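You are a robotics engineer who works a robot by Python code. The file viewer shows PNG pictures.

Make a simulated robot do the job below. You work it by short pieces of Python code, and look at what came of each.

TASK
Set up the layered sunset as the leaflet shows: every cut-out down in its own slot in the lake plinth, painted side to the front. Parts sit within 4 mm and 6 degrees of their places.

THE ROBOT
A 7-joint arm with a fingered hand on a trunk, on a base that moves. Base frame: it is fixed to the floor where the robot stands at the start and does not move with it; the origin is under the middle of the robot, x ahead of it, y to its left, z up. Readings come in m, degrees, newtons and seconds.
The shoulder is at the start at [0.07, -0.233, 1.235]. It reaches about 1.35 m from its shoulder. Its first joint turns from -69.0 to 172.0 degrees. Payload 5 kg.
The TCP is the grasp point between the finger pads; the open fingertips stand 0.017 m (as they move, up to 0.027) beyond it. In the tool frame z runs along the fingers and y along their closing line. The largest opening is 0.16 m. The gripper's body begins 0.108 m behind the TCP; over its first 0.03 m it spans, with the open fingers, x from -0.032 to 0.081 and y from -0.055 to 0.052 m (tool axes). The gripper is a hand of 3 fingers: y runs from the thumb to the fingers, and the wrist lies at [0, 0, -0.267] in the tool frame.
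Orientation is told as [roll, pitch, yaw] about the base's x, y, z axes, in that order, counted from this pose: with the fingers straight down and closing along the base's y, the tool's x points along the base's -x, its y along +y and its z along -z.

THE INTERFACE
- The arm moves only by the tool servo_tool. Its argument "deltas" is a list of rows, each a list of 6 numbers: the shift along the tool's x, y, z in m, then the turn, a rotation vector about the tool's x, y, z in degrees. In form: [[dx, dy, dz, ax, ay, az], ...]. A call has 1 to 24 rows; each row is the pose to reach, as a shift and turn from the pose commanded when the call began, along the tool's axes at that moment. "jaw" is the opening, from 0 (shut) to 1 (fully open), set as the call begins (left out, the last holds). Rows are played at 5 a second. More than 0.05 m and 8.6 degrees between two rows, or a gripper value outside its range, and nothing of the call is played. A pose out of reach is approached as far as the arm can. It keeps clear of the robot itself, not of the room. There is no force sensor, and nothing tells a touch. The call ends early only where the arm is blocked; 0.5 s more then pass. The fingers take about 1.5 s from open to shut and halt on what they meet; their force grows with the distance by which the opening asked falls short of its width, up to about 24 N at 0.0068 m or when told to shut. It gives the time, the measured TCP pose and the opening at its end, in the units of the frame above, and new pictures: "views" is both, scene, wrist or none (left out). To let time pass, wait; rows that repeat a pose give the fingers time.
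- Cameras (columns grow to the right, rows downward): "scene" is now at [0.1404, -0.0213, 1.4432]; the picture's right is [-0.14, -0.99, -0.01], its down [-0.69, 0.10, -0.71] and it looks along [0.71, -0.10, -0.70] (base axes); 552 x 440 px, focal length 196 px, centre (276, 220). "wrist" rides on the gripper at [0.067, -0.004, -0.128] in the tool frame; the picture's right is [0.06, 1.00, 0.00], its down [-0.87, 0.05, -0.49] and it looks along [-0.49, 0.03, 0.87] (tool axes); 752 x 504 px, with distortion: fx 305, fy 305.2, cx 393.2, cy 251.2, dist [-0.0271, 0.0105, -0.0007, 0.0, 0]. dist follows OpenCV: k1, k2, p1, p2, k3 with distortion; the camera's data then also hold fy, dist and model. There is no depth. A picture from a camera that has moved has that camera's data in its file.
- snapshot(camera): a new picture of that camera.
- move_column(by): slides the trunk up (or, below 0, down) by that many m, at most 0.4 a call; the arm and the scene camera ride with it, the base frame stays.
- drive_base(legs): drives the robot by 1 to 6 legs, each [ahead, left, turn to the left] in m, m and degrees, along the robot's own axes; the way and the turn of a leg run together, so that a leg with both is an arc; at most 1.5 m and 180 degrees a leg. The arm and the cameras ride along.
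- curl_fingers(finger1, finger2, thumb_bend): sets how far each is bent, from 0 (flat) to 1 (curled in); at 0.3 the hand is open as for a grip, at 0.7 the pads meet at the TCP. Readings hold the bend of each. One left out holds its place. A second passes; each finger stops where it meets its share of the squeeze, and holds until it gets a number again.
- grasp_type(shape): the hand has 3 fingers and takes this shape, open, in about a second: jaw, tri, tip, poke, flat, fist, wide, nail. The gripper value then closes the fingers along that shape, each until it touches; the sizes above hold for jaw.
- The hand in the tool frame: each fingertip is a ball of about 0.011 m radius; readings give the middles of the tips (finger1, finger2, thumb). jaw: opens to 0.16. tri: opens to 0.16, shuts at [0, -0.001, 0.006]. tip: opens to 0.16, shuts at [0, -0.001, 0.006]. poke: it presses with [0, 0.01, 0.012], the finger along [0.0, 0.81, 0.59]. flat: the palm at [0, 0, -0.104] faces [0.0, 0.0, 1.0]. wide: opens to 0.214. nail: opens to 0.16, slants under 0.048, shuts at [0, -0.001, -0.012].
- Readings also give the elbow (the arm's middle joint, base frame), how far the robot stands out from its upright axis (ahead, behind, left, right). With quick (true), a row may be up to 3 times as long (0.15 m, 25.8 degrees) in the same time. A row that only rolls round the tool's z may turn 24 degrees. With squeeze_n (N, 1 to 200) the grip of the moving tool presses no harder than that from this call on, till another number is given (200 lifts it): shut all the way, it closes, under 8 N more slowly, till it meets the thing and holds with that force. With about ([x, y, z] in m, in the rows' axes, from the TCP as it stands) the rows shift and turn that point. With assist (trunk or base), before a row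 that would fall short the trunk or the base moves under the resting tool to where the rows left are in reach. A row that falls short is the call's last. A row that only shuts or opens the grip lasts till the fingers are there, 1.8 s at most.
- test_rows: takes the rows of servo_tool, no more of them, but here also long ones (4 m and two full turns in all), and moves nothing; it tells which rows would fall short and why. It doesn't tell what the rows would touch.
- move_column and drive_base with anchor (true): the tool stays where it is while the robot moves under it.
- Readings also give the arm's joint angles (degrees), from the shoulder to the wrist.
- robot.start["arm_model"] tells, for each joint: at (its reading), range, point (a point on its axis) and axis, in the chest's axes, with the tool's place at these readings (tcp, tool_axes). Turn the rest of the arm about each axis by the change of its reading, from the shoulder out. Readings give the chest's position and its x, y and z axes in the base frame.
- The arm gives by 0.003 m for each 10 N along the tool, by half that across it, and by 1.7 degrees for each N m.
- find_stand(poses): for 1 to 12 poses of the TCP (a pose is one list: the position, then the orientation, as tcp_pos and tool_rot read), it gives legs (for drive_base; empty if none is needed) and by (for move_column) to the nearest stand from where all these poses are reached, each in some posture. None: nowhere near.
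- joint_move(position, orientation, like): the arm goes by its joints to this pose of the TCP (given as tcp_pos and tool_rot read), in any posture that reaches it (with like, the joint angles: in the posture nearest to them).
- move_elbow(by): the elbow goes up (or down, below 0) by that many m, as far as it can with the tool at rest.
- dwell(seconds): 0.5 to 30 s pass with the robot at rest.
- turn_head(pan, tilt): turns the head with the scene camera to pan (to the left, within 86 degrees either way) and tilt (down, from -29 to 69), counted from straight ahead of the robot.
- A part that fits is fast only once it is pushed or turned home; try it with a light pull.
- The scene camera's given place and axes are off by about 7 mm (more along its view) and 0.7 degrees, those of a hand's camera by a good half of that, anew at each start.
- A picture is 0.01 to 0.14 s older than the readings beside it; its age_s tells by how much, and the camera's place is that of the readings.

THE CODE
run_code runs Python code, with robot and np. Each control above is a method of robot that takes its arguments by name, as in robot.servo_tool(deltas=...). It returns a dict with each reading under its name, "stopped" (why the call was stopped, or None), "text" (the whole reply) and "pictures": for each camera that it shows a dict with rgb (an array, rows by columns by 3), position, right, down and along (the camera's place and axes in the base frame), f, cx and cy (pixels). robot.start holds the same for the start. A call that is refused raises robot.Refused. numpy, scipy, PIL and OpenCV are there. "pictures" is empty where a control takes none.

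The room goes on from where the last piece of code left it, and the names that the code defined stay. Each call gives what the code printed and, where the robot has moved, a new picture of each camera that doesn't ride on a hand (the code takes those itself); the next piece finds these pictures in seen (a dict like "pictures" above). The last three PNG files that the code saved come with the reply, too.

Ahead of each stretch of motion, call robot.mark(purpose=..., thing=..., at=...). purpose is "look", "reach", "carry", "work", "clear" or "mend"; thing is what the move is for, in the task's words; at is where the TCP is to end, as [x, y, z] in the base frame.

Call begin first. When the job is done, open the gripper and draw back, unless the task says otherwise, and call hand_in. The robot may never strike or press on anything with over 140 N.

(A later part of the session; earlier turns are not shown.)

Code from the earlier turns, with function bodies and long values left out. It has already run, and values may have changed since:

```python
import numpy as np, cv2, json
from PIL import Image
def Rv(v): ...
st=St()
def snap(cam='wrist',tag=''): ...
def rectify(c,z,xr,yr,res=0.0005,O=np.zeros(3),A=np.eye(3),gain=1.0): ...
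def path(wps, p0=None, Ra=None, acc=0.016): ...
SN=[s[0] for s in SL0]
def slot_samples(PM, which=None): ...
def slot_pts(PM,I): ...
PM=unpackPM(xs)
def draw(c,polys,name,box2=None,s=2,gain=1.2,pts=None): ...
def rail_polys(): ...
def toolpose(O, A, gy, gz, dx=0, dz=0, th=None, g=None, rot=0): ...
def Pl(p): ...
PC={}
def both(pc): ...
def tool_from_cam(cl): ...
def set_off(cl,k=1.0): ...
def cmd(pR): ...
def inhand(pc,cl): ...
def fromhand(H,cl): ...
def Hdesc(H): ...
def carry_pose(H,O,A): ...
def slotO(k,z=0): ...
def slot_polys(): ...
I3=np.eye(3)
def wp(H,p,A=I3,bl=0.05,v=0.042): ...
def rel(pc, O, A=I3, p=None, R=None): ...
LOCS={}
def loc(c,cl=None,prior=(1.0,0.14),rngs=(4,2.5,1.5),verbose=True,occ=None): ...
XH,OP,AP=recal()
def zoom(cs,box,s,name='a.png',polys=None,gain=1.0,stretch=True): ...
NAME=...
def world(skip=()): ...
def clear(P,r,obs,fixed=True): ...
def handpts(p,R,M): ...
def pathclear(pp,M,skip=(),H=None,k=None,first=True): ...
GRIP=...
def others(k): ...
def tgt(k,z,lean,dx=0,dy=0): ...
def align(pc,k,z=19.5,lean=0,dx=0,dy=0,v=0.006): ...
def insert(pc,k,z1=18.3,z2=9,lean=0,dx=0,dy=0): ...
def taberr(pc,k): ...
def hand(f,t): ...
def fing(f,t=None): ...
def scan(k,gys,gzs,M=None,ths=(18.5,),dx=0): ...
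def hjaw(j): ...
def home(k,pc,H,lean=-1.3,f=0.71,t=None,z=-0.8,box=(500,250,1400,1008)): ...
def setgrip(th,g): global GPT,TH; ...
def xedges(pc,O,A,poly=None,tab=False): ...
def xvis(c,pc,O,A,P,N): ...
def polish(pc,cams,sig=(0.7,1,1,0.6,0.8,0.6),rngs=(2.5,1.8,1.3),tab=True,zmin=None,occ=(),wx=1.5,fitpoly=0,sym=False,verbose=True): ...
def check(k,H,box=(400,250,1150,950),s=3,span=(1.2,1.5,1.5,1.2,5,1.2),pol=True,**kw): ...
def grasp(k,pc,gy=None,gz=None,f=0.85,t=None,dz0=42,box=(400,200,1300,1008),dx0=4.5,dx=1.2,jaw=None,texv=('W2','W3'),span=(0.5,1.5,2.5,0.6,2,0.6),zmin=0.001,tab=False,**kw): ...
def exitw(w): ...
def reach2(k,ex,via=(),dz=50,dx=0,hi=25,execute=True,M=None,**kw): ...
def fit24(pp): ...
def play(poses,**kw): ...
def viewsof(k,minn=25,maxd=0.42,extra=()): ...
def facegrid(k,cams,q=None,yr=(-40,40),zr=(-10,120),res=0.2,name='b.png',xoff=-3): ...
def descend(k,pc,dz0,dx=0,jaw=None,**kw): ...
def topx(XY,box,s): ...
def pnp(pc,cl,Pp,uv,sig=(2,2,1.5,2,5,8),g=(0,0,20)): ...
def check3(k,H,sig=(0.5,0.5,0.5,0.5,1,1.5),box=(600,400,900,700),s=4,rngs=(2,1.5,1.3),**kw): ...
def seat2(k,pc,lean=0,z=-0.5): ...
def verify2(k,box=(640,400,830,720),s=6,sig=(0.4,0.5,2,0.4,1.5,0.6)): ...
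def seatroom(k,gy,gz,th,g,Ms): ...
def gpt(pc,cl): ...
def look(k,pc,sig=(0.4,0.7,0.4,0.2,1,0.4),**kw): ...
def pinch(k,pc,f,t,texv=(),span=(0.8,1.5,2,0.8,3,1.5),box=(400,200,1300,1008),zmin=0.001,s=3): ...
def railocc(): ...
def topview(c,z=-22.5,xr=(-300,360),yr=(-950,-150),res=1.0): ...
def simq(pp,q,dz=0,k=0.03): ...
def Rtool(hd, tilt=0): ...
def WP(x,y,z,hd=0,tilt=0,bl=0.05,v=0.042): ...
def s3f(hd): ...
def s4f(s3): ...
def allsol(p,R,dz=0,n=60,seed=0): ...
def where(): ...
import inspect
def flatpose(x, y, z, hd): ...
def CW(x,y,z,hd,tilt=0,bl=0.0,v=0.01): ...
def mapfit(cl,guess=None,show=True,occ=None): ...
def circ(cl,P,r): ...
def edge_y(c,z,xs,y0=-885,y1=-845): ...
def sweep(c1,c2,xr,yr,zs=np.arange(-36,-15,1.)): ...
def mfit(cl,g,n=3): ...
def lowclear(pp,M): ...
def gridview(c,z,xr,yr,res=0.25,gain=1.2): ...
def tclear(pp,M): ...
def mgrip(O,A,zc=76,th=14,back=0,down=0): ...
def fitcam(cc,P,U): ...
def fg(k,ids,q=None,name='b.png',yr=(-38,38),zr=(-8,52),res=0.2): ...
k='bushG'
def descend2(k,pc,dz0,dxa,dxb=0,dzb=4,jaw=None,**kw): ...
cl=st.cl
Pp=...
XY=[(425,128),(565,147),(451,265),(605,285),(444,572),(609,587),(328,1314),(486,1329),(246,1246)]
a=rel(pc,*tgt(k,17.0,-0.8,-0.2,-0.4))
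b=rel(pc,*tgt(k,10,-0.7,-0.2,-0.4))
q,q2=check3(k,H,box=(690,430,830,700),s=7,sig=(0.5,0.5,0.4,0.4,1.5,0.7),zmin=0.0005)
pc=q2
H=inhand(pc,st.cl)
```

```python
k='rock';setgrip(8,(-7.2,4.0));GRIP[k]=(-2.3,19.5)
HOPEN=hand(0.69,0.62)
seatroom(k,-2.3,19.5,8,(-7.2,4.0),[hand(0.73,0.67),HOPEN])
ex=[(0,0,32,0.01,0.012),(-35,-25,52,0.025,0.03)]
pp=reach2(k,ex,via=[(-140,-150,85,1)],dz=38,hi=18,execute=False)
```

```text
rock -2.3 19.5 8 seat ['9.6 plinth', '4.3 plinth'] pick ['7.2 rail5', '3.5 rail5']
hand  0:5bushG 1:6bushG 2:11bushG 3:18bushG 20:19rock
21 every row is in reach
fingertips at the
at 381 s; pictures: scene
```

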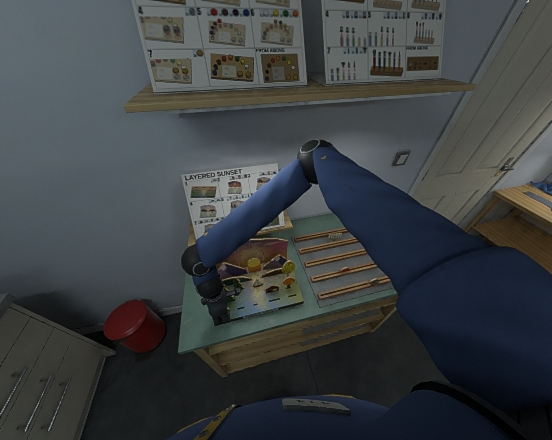

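```python
pp=reach2(k,ex,via=[(-140,-150,85,1)],dz=38,hi=18,execute=True)
c=snap();cl=loc(c,occ=others(k)+[PC[k]]);st.cl=cl
pc=polish(dict(PC[k]),[cl]+[LOCS[i] for i in (35,36)],(0.4,0.7,0.4,0.2,1,0.4),zmin=0.001,tab=False);st.pre=(cl,pc)
draw(cl,rail_polys()+both(pc),'a.png',(500,350,1100,800),s=4)
```

```text
hand  0:5bushG 1:6bushG 2:11bushG 3:18bushG 20:19rock
21 
!! None clock: 386.4
tcp_pos: [0.5363, -0.3339, 0.9316]
tool_rot: [-8.5, 0.0, 96.4]
gripper_width: 0.0288
shape: fingers
bend: [0.69, 0.69, 0.62]
fingertips: [[0.0154, 0.0132, 0.0064], [-0.0148, 0.0133, 0.007], [0.0001, -0.0282, 0.0046]]
joint angles: [100.1, 78.0, -132.8, 120.3, -52.1, -18.6, -60.8]
elbow: [0.2192, -0.5933, 1.5075]
joints allow a turn about the tool's z of: [230.0, -110.0]
trunk travel left (down, up): [-0.9, 0.04]
robot x, y, heading: [-0.001, 0.1803, -0.0]
stands out: [0.609, 0.28, 0.28, 0.877]
chest position: [0.0043, 0.1732, 1.508]
chest axes: [[1.0, 0.0015, -0.0027], [-0.0015, 1.0, 0.0059], [0.0027, -0.0059, 1.0]]
head pan, tilt: [-8.0, 44.4] err [-0.0002  0.0041 -0.0044] [0.0687 0.0369 0.1255]
loc n 0 408 med 0.093 x [ 0.25 -0.21 -0.06 -0.08  0.03  0.04]
polish n [(43, 11), (34, 11), (33, 12)] med 0.23 x [-0.07  0.12 -0.17 -0.03 -0.05 -0.07] O [-127.  -528.6   -3.4] rot [-0.08 -0.59  0.3 ]
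at 386 s; pictures: scene, a.png
```

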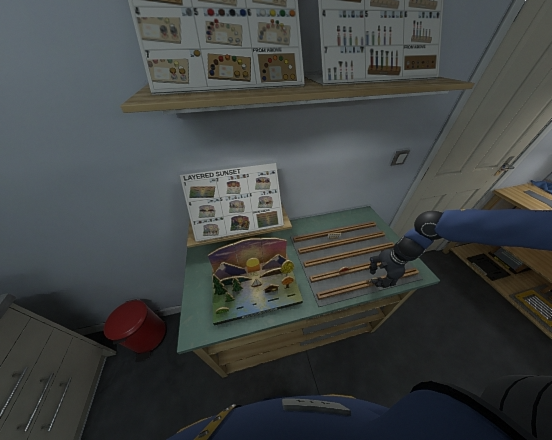

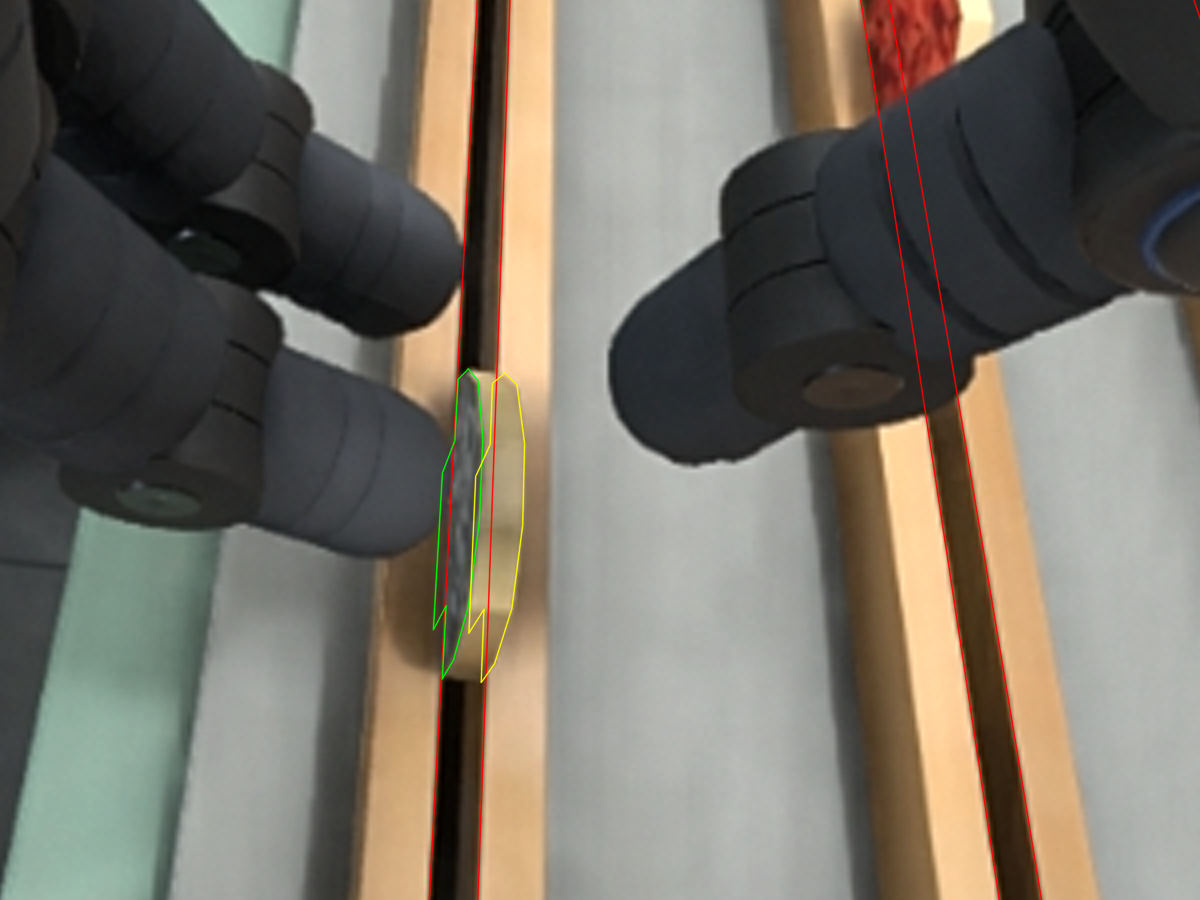

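```python
def descend3(k,pc,dz0,kk=0.85,dx=0,jaw=None,**kw):
    gy,gz=GRIP[k];set_off(st.cl,kk);P=lambda dz: cmd(toolpose(pc['O'],pc['A'],gy,gz,dz=dz,dx=dx,**kw))
    play(path([P(dz0)+(0.004,0.01),P(5)+(0.003,0.012),P(0)+(0,0.004)]),**({} if jaw is None else dict(jaw=jaw)))
def tipsin(pc):
    p_,R_=tool_from_cam(st.cl);print('tips in piece',[np.round(pc['A'].T@(Pl(p_+R_@np.array(t))-pc['O']*1000),1).tolist() for t in st.last['fingertips']])
descend3(k,pc,28,kk=0.55)
pc=look(k,pc);tipsin(pc)
draw(st.cl,both(pc),'a.png',(500,350,1100,800),s=4)
```

```text
offset mm [ 0.5 -2.1  2.3] deg [-0.11 -0.06 -0.05]
t 387.7 p [ 0.5389 -0.3375  0.8992] err mm [ 1.6  2.5 -1. ] deg [0.21 0.05 0.24] w 0.0288
loc n 0 361 med 0.095 x [-0.01  0.02  0.8   0.02  0.04  0.05]
polish n [(44, 11)] med 0.2 x [-0.17 -0.28  0.05  0.06  0.69 -0.08] O [-127.2 -528.9   -3.3] rot [-0.02  0.1   0.22]
grip point in piece [ 0.5 -2.9 20. ] piece rot in hand [-0.18  0.58 -0.24]
tips in piece [[-19.3, -18.3, 14.5], [-19.4, 11.9, 14.0], [21.3, -2.9, 22.5]]
at 388 s; pictures: scene, a.png
```

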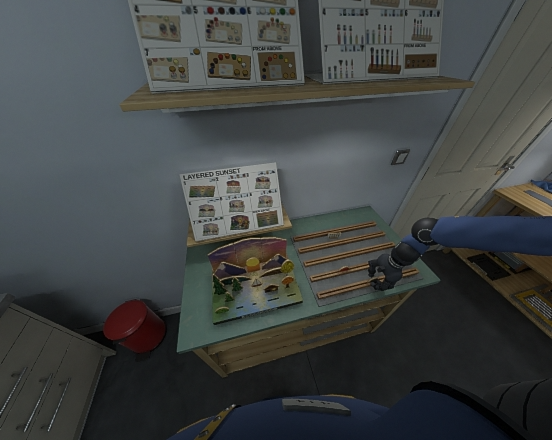

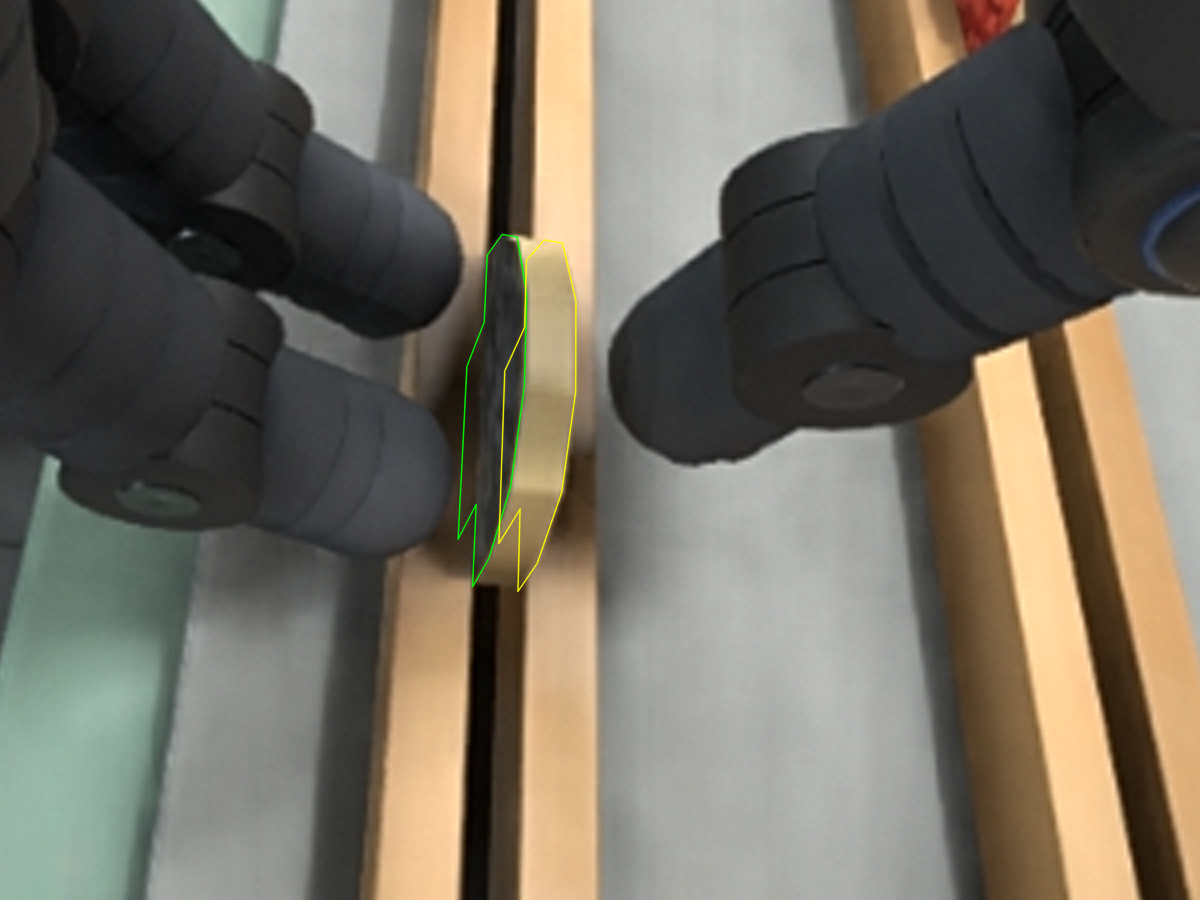

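```python
fing(0.78,0.675)
c=snap();cl=loc(c,occ=others(k)+[pc]);st.cl=cl
q=polish(pc,[cl],(0.7,0.4,0.3,0.3,3,0.7),rngs=(3,2,1.3),zmin=0.001,tab=False);H=inhand(q,cl);print(Hdesc(H));tipsin(q)
zoom([cl,cl],(670,430,850,680),8,'a.png',polys=[[],both(q)])
```

```text
bend [0.74, 0.74, 0.68] tips [[0.0148, 0.0007, 0.0005], [-0.0152, 0.0018, 0.0009], [0.0005, -0.0198, 0.0061]] w 0.0116 
loc n 0 377 med 0.097 x [0.12 0.08 1.07 0.03 0.04 0.05]
polish n [(8, 6)] med 0.25 x [ 0.19 -0.15  0.05 -0.18  0.74 -0.02] O [-127.  -529.    -3.3] rot [-0.2   0.84  0.2 ]
grip point in piece [-0.4 -2.7 19.8] piece rot in hand [-0.37  1.31 -0.23]
tips in piece [[-8.7, -17.5, 21.9], [-9.8, 12.5, 21.5], [12.4, -3.1, 19.8]]
at 389 s; pictures: scene, a.png
```

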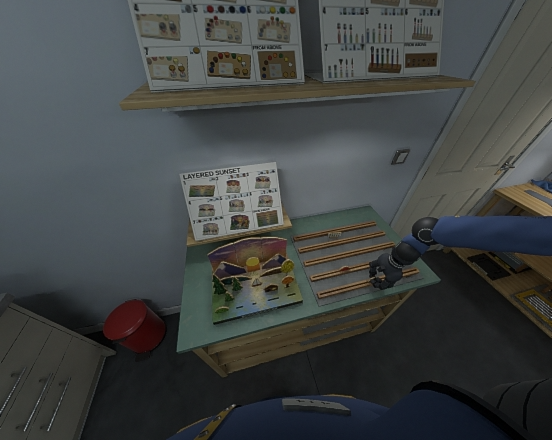

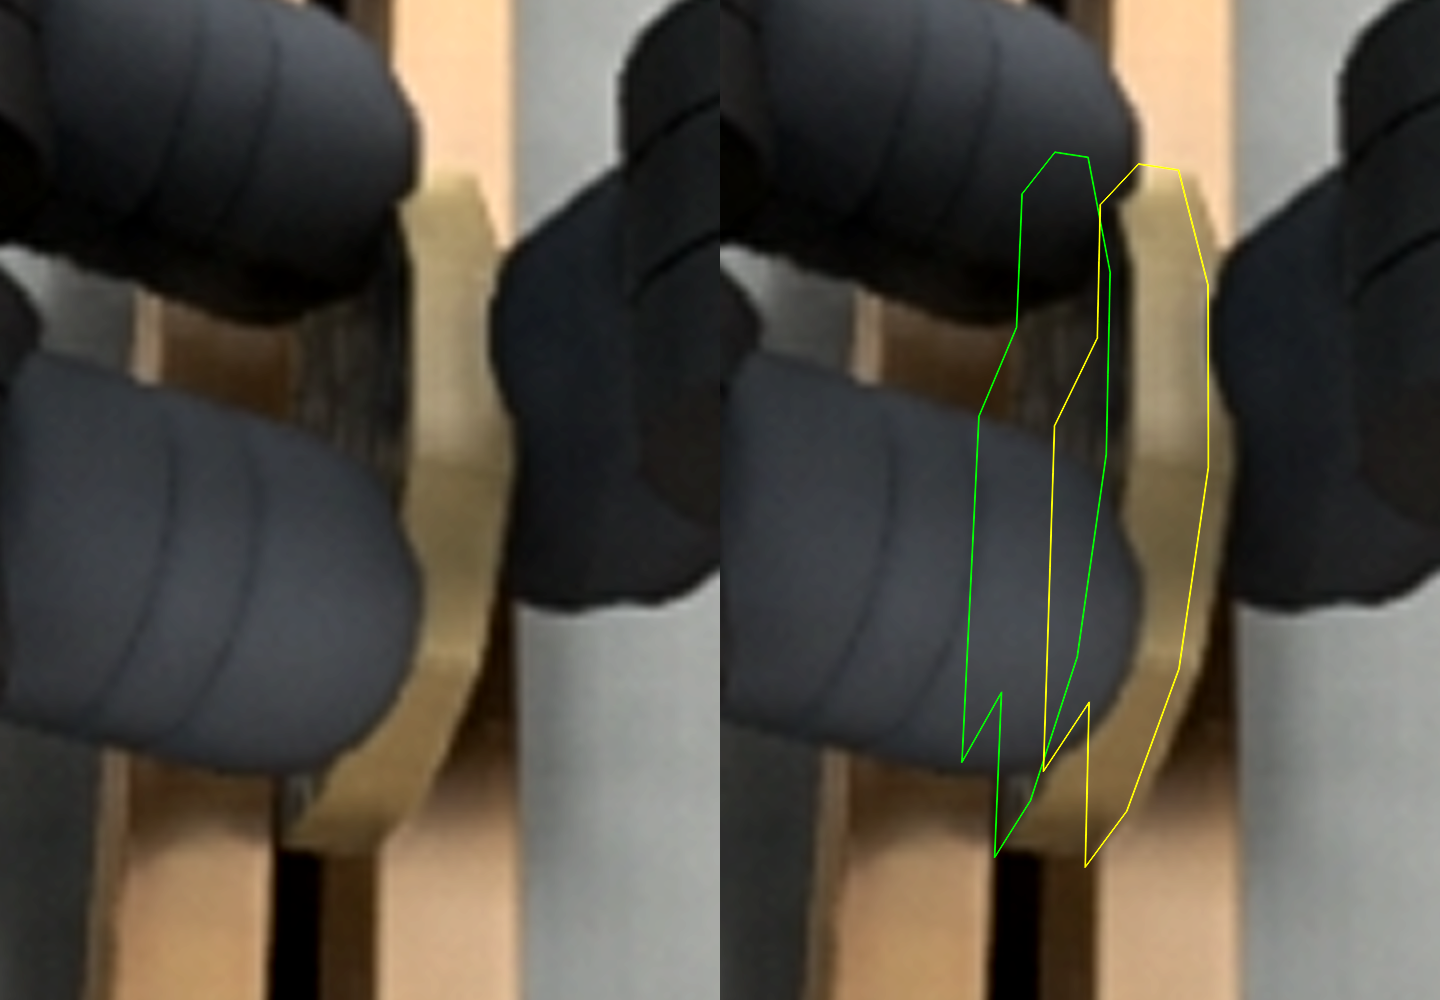

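```python
robot.mark(purpose='carry',thing=NAME[k],at=[float(x) for x in carry_pose(H,slotO(k),I3)[0]])
cl0=cl
play(path([(st.p+AP@np.array([0,0,11])/1000,st.R,0,0.005)]))
c=snap();cl=loc(c,occ=others(k)+[pc]);st.cl=cl;print(st.last['bend'],st.last['fingertips'])
zoom([cl0,cl],(670,430,850,680),8,'a.png',polys=[[],[]])
```

```text
t 390.0 p [ 0.5358 -0.3375  0.9108] err mm [-1.5  2.5 -0.4] deg [0.21 0.05 0.14] w 0.0116
loc n 0 397 med 0.086 x [-0.58  0.09 -0.11 -0.02  0.11  0.15]
[0.74, 0.74, 0.67] [[0.0155, 0.002, 0.0009], [-0.0152, 0.0018, 0.0009], [0.0005, -0.0198, 0.0061]]
at 390 s; pictures: scene, a.png
```

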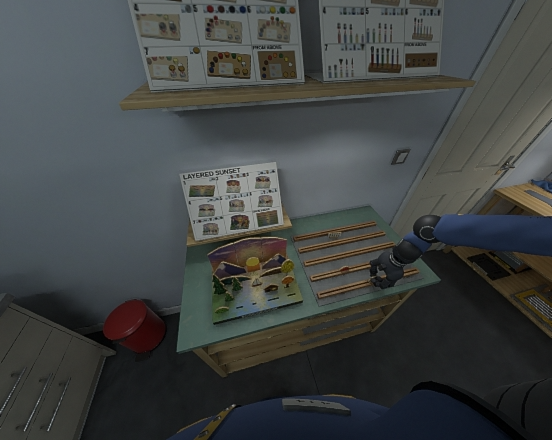

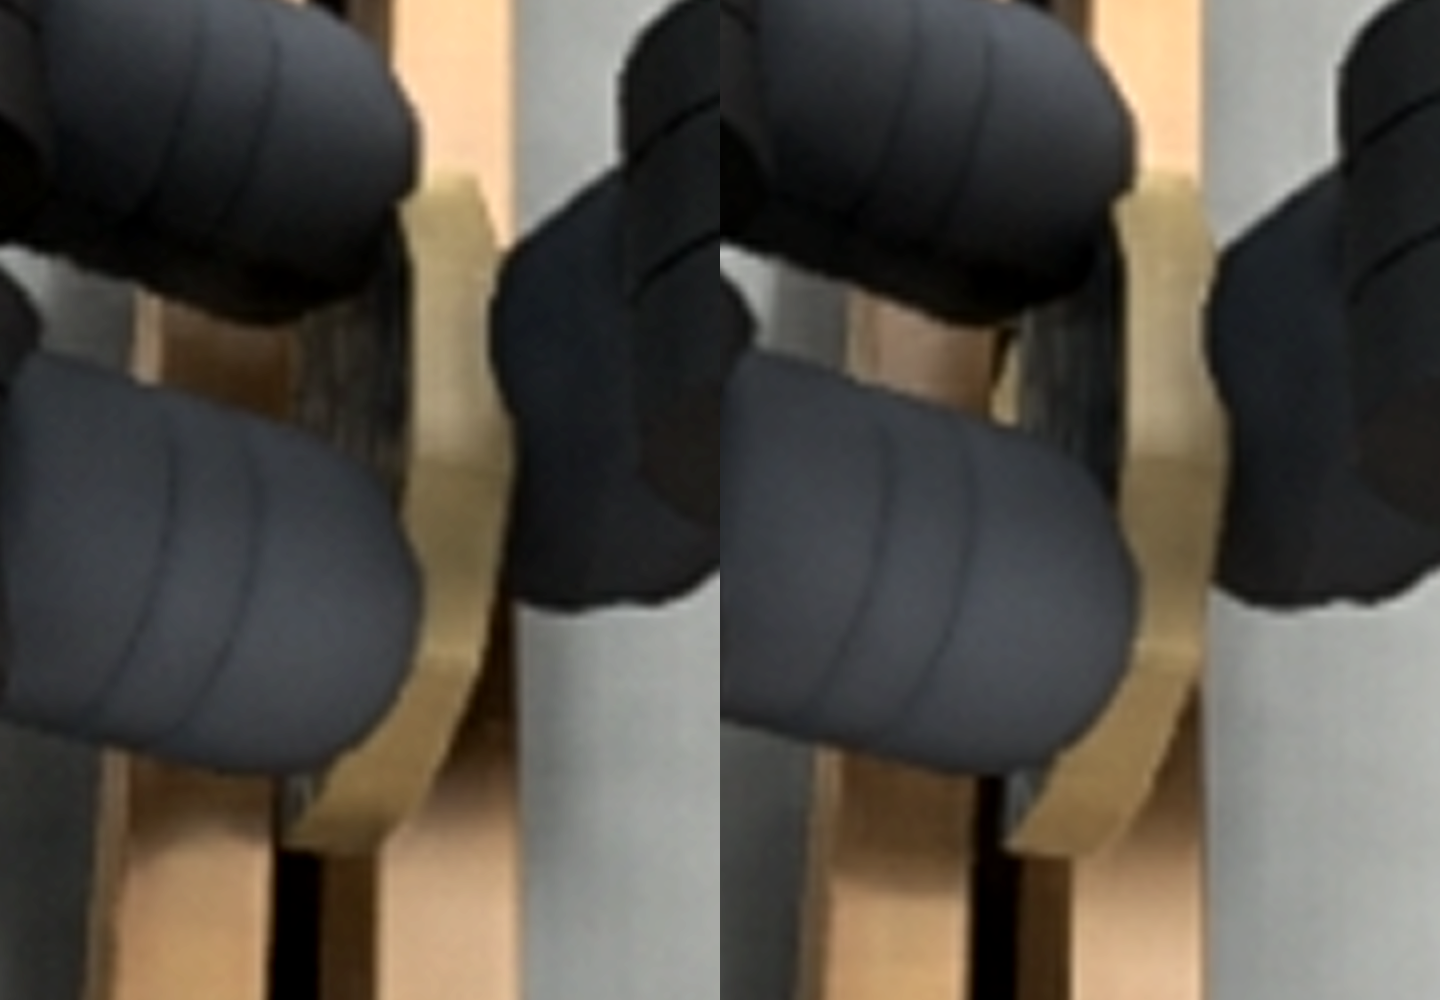

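```python
Pp=[(3,14.1,23),(-3,-10.6,30),(3,-10.6,30),(3,-20.4,23.6),(-3,-25.3,0),(3,-25.3,0)]
XY=[(472,172),(401,455),(508,462),(482,660),(284,848),(375,858)]
g=dict(pc,**dict(zip('OA',fromhand(H,cl))))
q=pnp(g,cl,Pp,topx(XY,(670,430),8),sig=(2,0.7,0.6,0.7,5,1.5))
q=polish(q,[cl],(0.4,0.3,0.2,0.3,1,0.5),rngs=(1.5,1.3),zmin=0.001)
H=inhand(q,cl);print(Hdesc(H));pc=q
HSHUT=hand(0.74,0.67)
w=[(st.p+AP@np.array([-0.5,0,14])/1000,st.R,0.005,0.008),wp(H,(-137,-440,55),I3,bl=0.05),wp(H,(-140,-120,55),I3,bl=0.06),wp(H,slotO(k)*1000+[-12,0,48],I3,bl=0.025,v=0.035),wp(H,slotO(k)*1000+[-2,0,25],I3,v=0.015)]
pp=path(w);print(len(pp));pathclear(pp,HSHUT,H=H,k=k)
```

```text
pnp [ 1.01  0.56 -0.33  0.19  1.04  0.32] res [ 0.1  0.7 -0.6  0.5  0.1 -0.2  0.7 -0.4 -0.2 -0.3 -0.  -0.3] O [-126.9 -527.2    7.3] rot [-0.04  1.85  0.52]
polish n [(29, 9)] med 0.26 x [-0.18 -0.13  0.   -0.11  0.34  0.05] O [-127.  -527.3    7.3] rot [-0.15  2.2   0.56]
grip point in piece [-1.4 -3.1 20.1] piece rot in hand [-0.28  2.7   0.13]
20
hand  0:23rail5
piece 0:-3rail5 1:1rail5 2:9rail5 3:19rail5 18:16plinth 19:5plinth
at 390 s; pictures: none, as the robot has not moved
```

```python
play(pp);print(st.last['bend'],st.last['fingertips'])
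q,q2=check3(k,H,box=(670,430,850,700),s=6,sig=(0.6,0.5,0.4,0.5,3,1))
draw(st.cl,slot_polys(),'b.png',s=2,pts=st.cl['mpts'])
```

```text
t 394.6 p [0.4966 0.2692 0.9248] err mm [-1.5  2.1 -1.5] deg [0.03 0.09 0.02] w 0.0115
[0.74, 0.74, 0.67] [[0.0157, 0.001, 0.0005], [-0.0152, 0.0018, 0.0009], [0.0005, -0.0198, 0.0061]]
loc n 9 0 med 0.053 x [ 0.7   0.02  0.16 -0.01  0.04  0.02]
by grip O [-103.    79.9   24.6] rot [-0.01  0.16  0.18]
tab corner errors [-3.1  1.9  8.6] [-3.   1.9  8.6]
polish n [(35, 8)] med 0.22 x [ 0.04 -0.03 -0.06 -0.6   0.57 -0.05] O [-102.9   79.9   24.5] rot [-0.61  0.73  0.13]
grip point in piece [-1.6 -3.3 20.1] piece rot in hand [-0.88  3.27  0.09]
tab corner errors [-3.2  1.7  8.3] [-3.1  1.7  8.6]
at 395 s; pictures: scene, a.png, b.png
```

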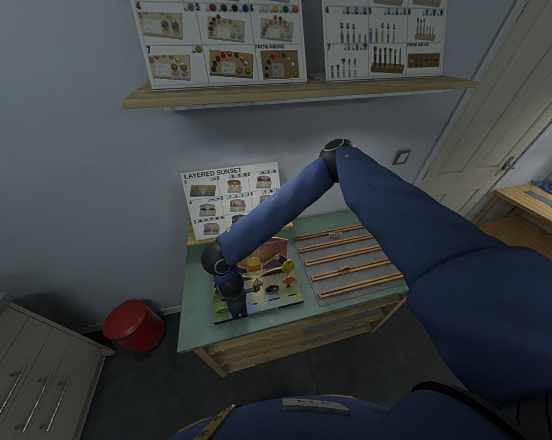

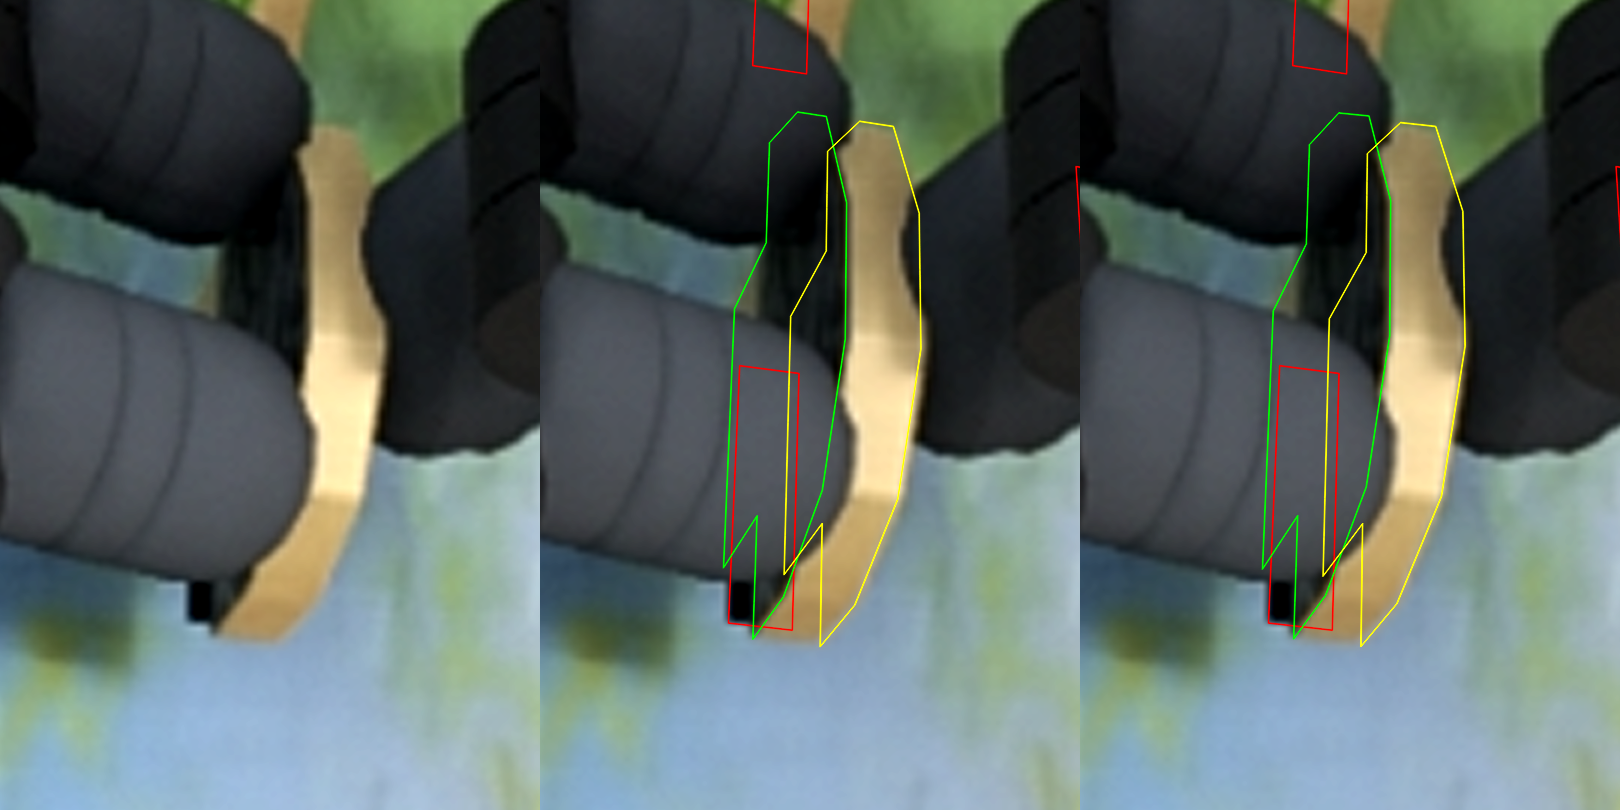

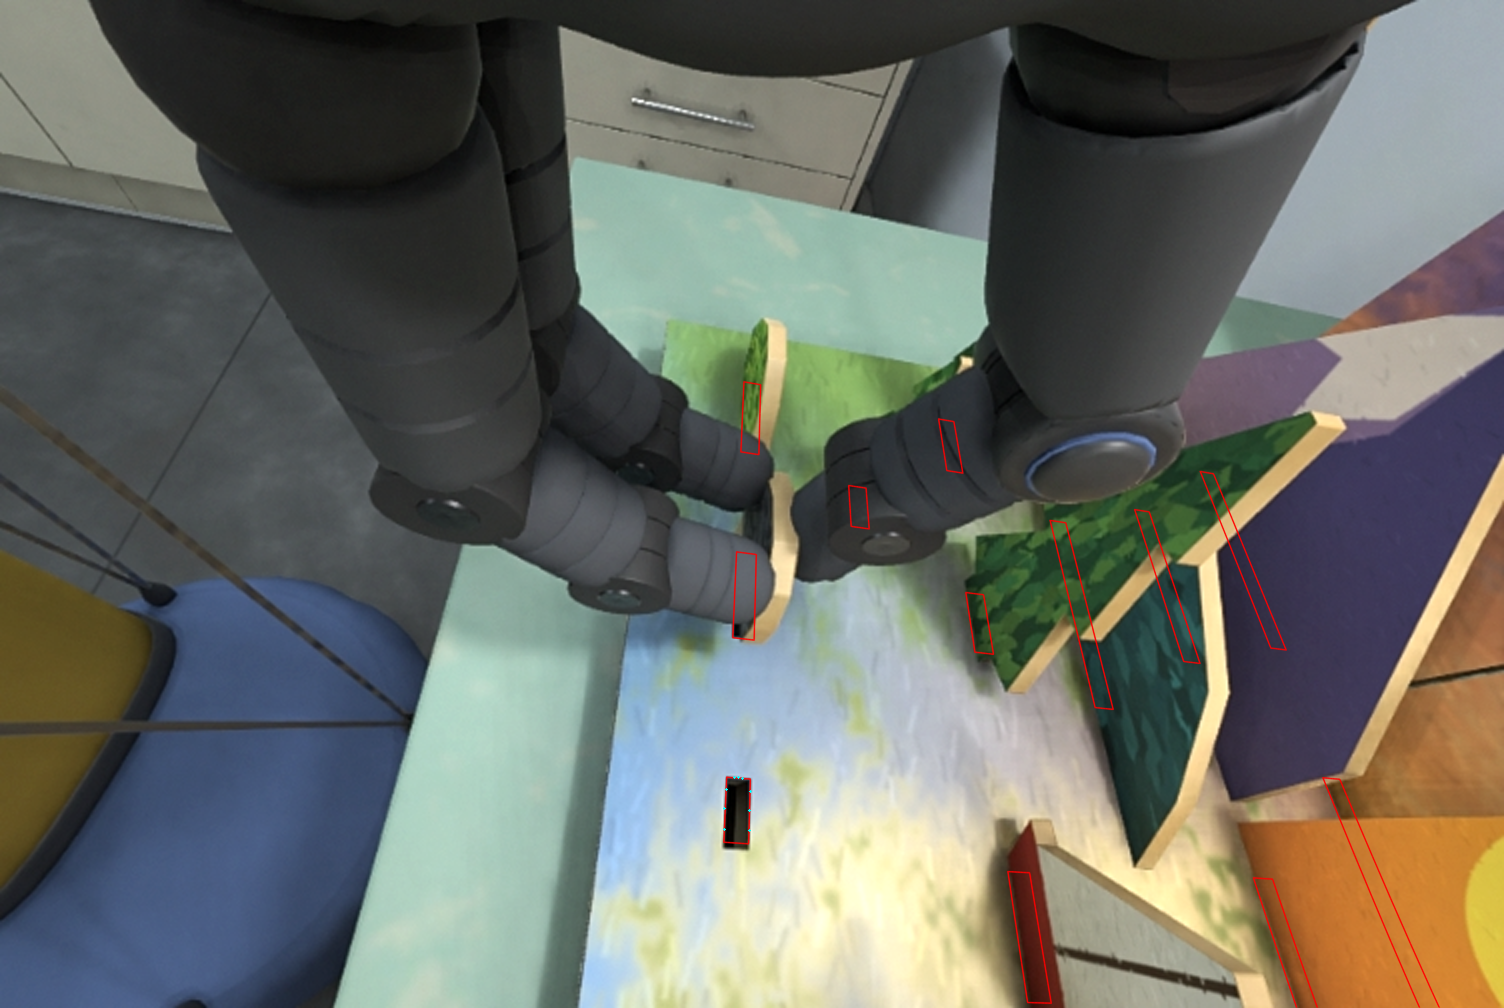

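```python
pc=q2;H=inhand(pc,st.cl)
align(pc,k,z=20.3,lean=-0.3)
q,q2=check3(k,H,box=(670,430,850,700),s=6,sig=(0.3,0.2,0.2,0.2,1,0.5))
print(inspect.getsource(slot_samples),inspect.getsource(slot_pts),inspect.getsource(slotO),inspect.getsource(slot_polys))
```

```text
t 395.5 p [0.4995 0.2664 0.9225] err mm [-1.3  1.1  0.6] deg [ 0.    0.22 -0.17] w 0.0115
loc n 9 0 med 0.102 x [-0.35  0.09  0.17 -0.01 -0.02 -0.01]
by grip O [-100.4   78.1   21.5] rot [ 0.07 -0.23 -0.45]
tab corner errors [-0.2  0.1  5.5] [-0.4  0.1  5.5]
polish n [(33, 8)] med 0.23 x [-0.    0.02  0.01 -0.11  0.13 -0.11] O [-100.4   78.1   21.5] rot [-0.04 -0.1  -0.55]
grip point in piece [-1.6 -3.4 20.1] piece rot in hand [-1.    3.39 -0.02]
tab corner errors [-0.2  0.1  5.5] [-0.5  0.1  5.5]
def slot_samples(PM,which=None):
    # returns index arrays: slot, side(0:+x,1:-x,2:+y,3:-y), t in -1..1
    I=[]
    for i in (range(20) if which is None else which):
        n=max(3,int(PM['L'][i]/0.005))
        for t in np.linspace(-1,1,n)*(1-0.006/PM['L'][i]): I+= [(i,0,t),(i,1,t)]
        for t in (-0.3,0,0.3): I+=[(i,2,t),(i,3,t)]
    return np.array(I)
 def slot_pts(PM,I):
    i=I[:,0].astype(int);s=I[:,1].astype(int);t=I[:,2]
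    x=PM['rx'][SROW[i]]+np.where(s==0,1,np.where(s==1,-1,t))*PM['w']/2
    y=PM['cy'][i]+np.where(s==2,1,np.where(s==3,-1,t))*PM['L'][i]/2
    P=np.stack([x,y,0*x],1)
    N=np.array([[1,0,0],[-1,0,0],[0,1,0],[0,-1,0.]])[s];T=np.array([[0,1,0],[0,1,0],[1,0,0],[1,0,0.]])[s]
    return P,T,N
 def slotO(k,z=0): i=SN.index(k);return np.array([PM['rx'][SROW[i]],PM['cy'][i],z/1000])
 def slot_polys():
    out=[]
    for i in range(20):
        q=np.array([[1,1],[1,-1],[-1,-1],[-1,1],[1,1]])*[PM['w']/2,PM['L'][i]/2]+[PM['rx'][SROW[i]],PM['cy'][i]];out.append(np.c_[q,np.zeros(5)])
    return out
at 395 s; pictures: scene, a.png
```

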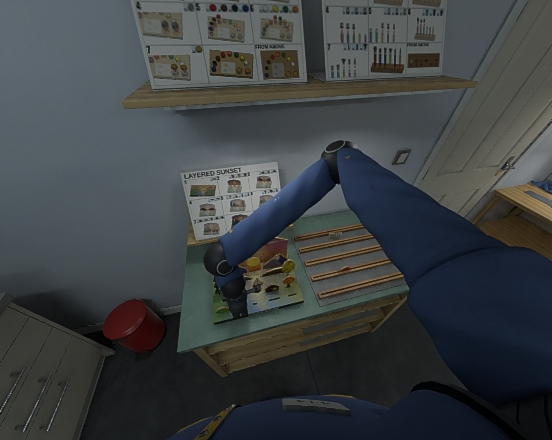

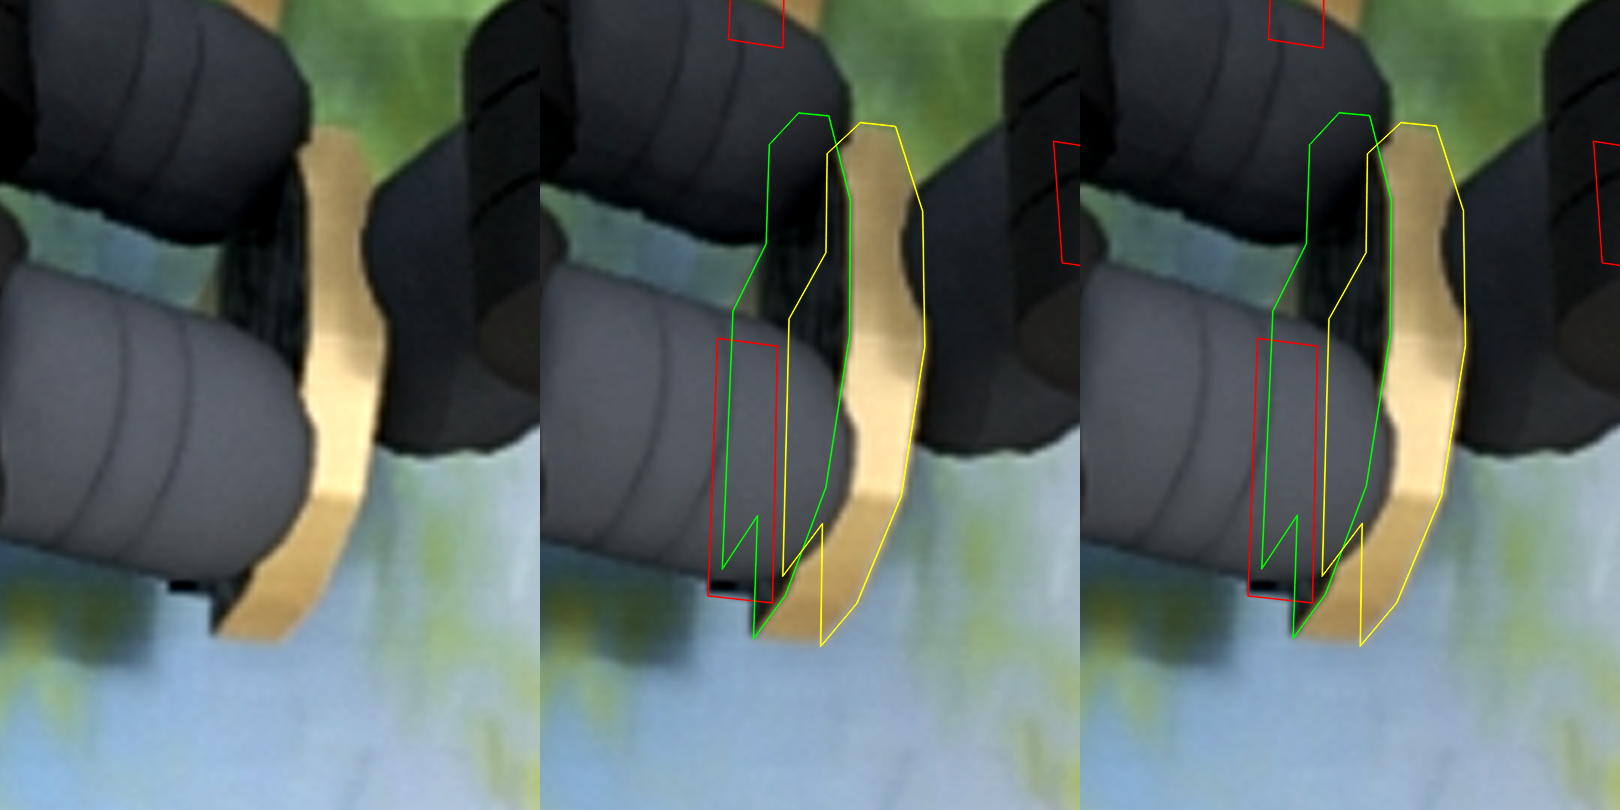

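```python
pc=q2;H=inhand(pc,st.cl)
insert(pc,k,z1=18.5,z2=10,lean=-0.2,dx=0,dy=0.3)
q,q2=check3(k,H,box=(670,430,850,700),s=6,sig=(0.5,0.5,0.5,0.5,1.5,0.7),zmin=0.0005)
```

```text
t 397.1 p [0.4995 0.2671 0.9097] err mm [-1.6  1.7 -0.7] deg [ 0.08  0.09 -0.02] w 0.0115
loc n 9 0 med 0.082 x [-0.47  0.81  0.48 -0.05 -0.02 -0.01]
by grip O [-100.1   78.3    8.5] rot [ 0.07 -0.36  0.33]
tab corner errors [-0.1  0.3 -7.5] [ 0.1  0.3 -7.6]
polish n [(27, 8)] med 0.23 x [-0.18 -0.01 -0.07 -0.35  0.1   0.08] O [-100.3   78.3    8.4] rot [-0.28 -0.26  0.4 ]
grip point in piece [-1.5 -3.5 20.1] piece rot in hand [-1.35  3.5   0.07]
tab corner errors [-0.3  0.2 -7.7] [-0.1  0.2 -7.5]
at 397 s; pictures: scene, a.png
```

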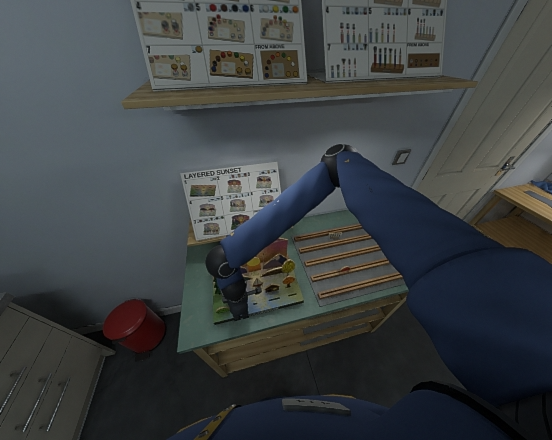

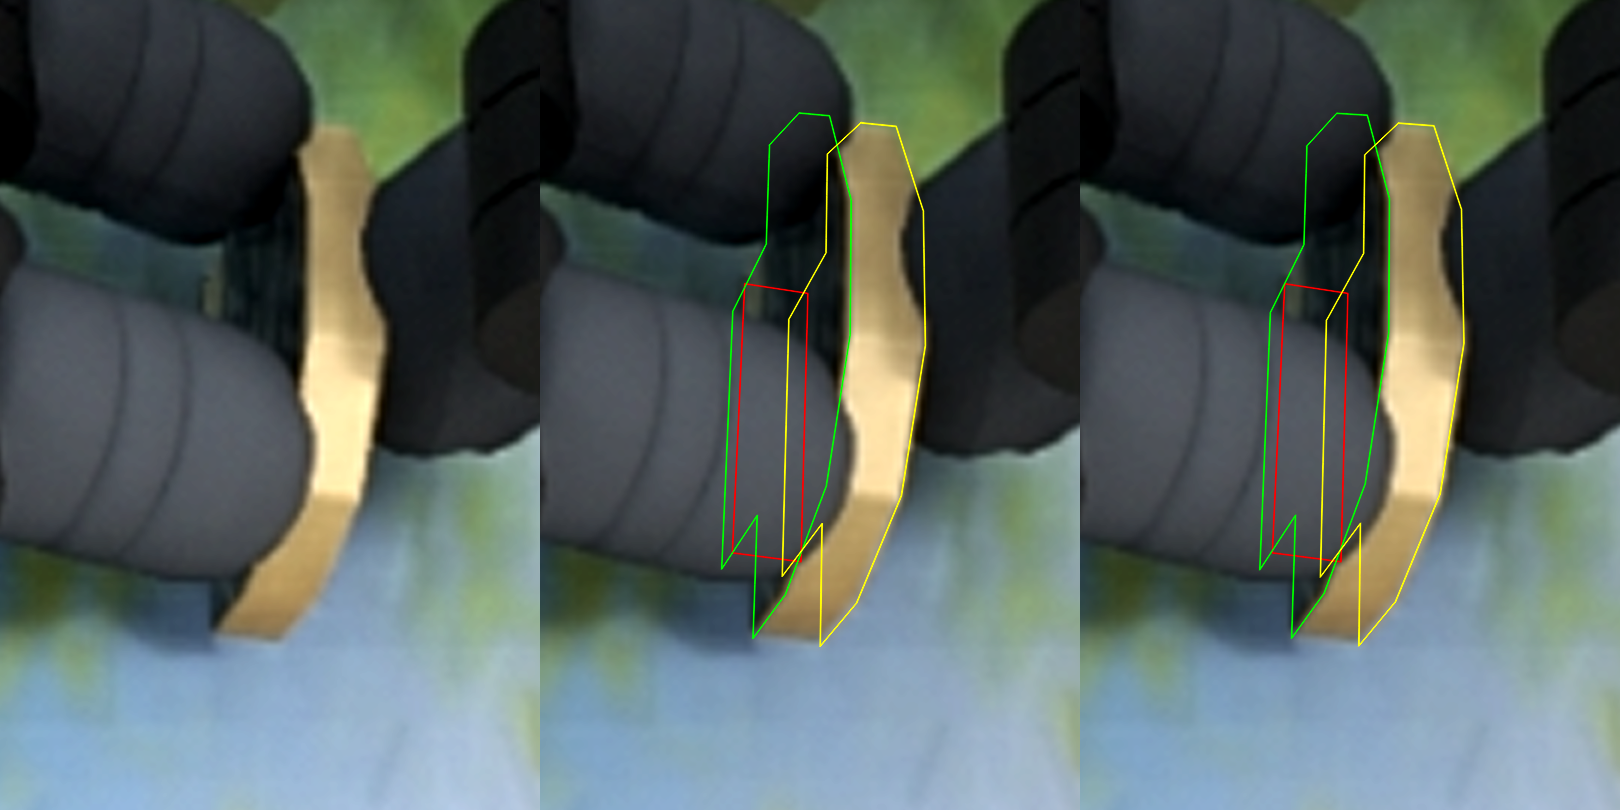

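```python
pc=q2;H=inhand(pc,st.cl)
seat2(k,pc,lean=0,z=-0.6)
fing(0.70,0.62)
qq=verify2(k,box=(670,420,850,700),s=6)
ims=[]
for i in sorted(LOCS)[-8:]:
    c=LOCS[i];im=rectify(c,0,np.array([-108,-92])/1000,np.array([2,32])/1000,0.00005,gain=1.2).copy()
    for y in (8,9,10,23,24,25): cv2.line(im,(int((32-y)/0.05),0),(int((32-y)/0.05),30),(255,0,0),1);cv2.putText(im,str(y),(int((32-y)/0.05)-8,45),0,0.35,(255,0,0),1)
    ims.append(im)
Image.fromarray(np.concatenate([np.concatenate(ims[2:5],1),np.concatenate(ims[5:8],1)],0)).save('b.png')
i=SN.index('reed');print(PM['cy'][i],PM['L'][i],PM['w'],np.round(PM['L']*1000,1),np.round(PM['cy']*1000,1))
```

```text
t 398.2 p [0.4996 0.268  0.9008] err mm [-1.7  2.8 -0.6] deg [-0.17 -0.2  -0.02] w 0.0115
bend [0.69, 0.7, 0.62] tips [[0.015, 0.0113, 0.0067], [-0.0145, 0.0102, 0.0059], [0.0007, -0.0282, 0.0048]] w 0.0279 
loc n 9 0 med 0.129 x [ 0.29  0.38  0.42 -0.03  0.02  0.01]
polish n [(43, 12)] med 0.14 x [ 0.01 -0.12 -0.61 -0.28  0.63 -0.14] O [-100.    77.9   -0.6] rot [-0.28  0.63 -0.14]
rel slot [ 0.  -0.1 -0.6]
room (np.float64(2.3506424983172742), 'plinth')
0.017 0.0156 0.0066 [76.6 76.6 76.6 60.6 32.6 52.6 68.6 44.6 24.6 20.6 28.6 24.6 16.6 40.6
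 20.6 32.6 28.6 15.6 48.6 36.6] [ 120.    0. -120.  103.   -8. -112.   88.  -95.  150.   78.   -8. -150.
  116.  -66. -140.  148.   78.   17.  -66. -148.]
at 399 s; pictures: scene, a.png, b.png
```

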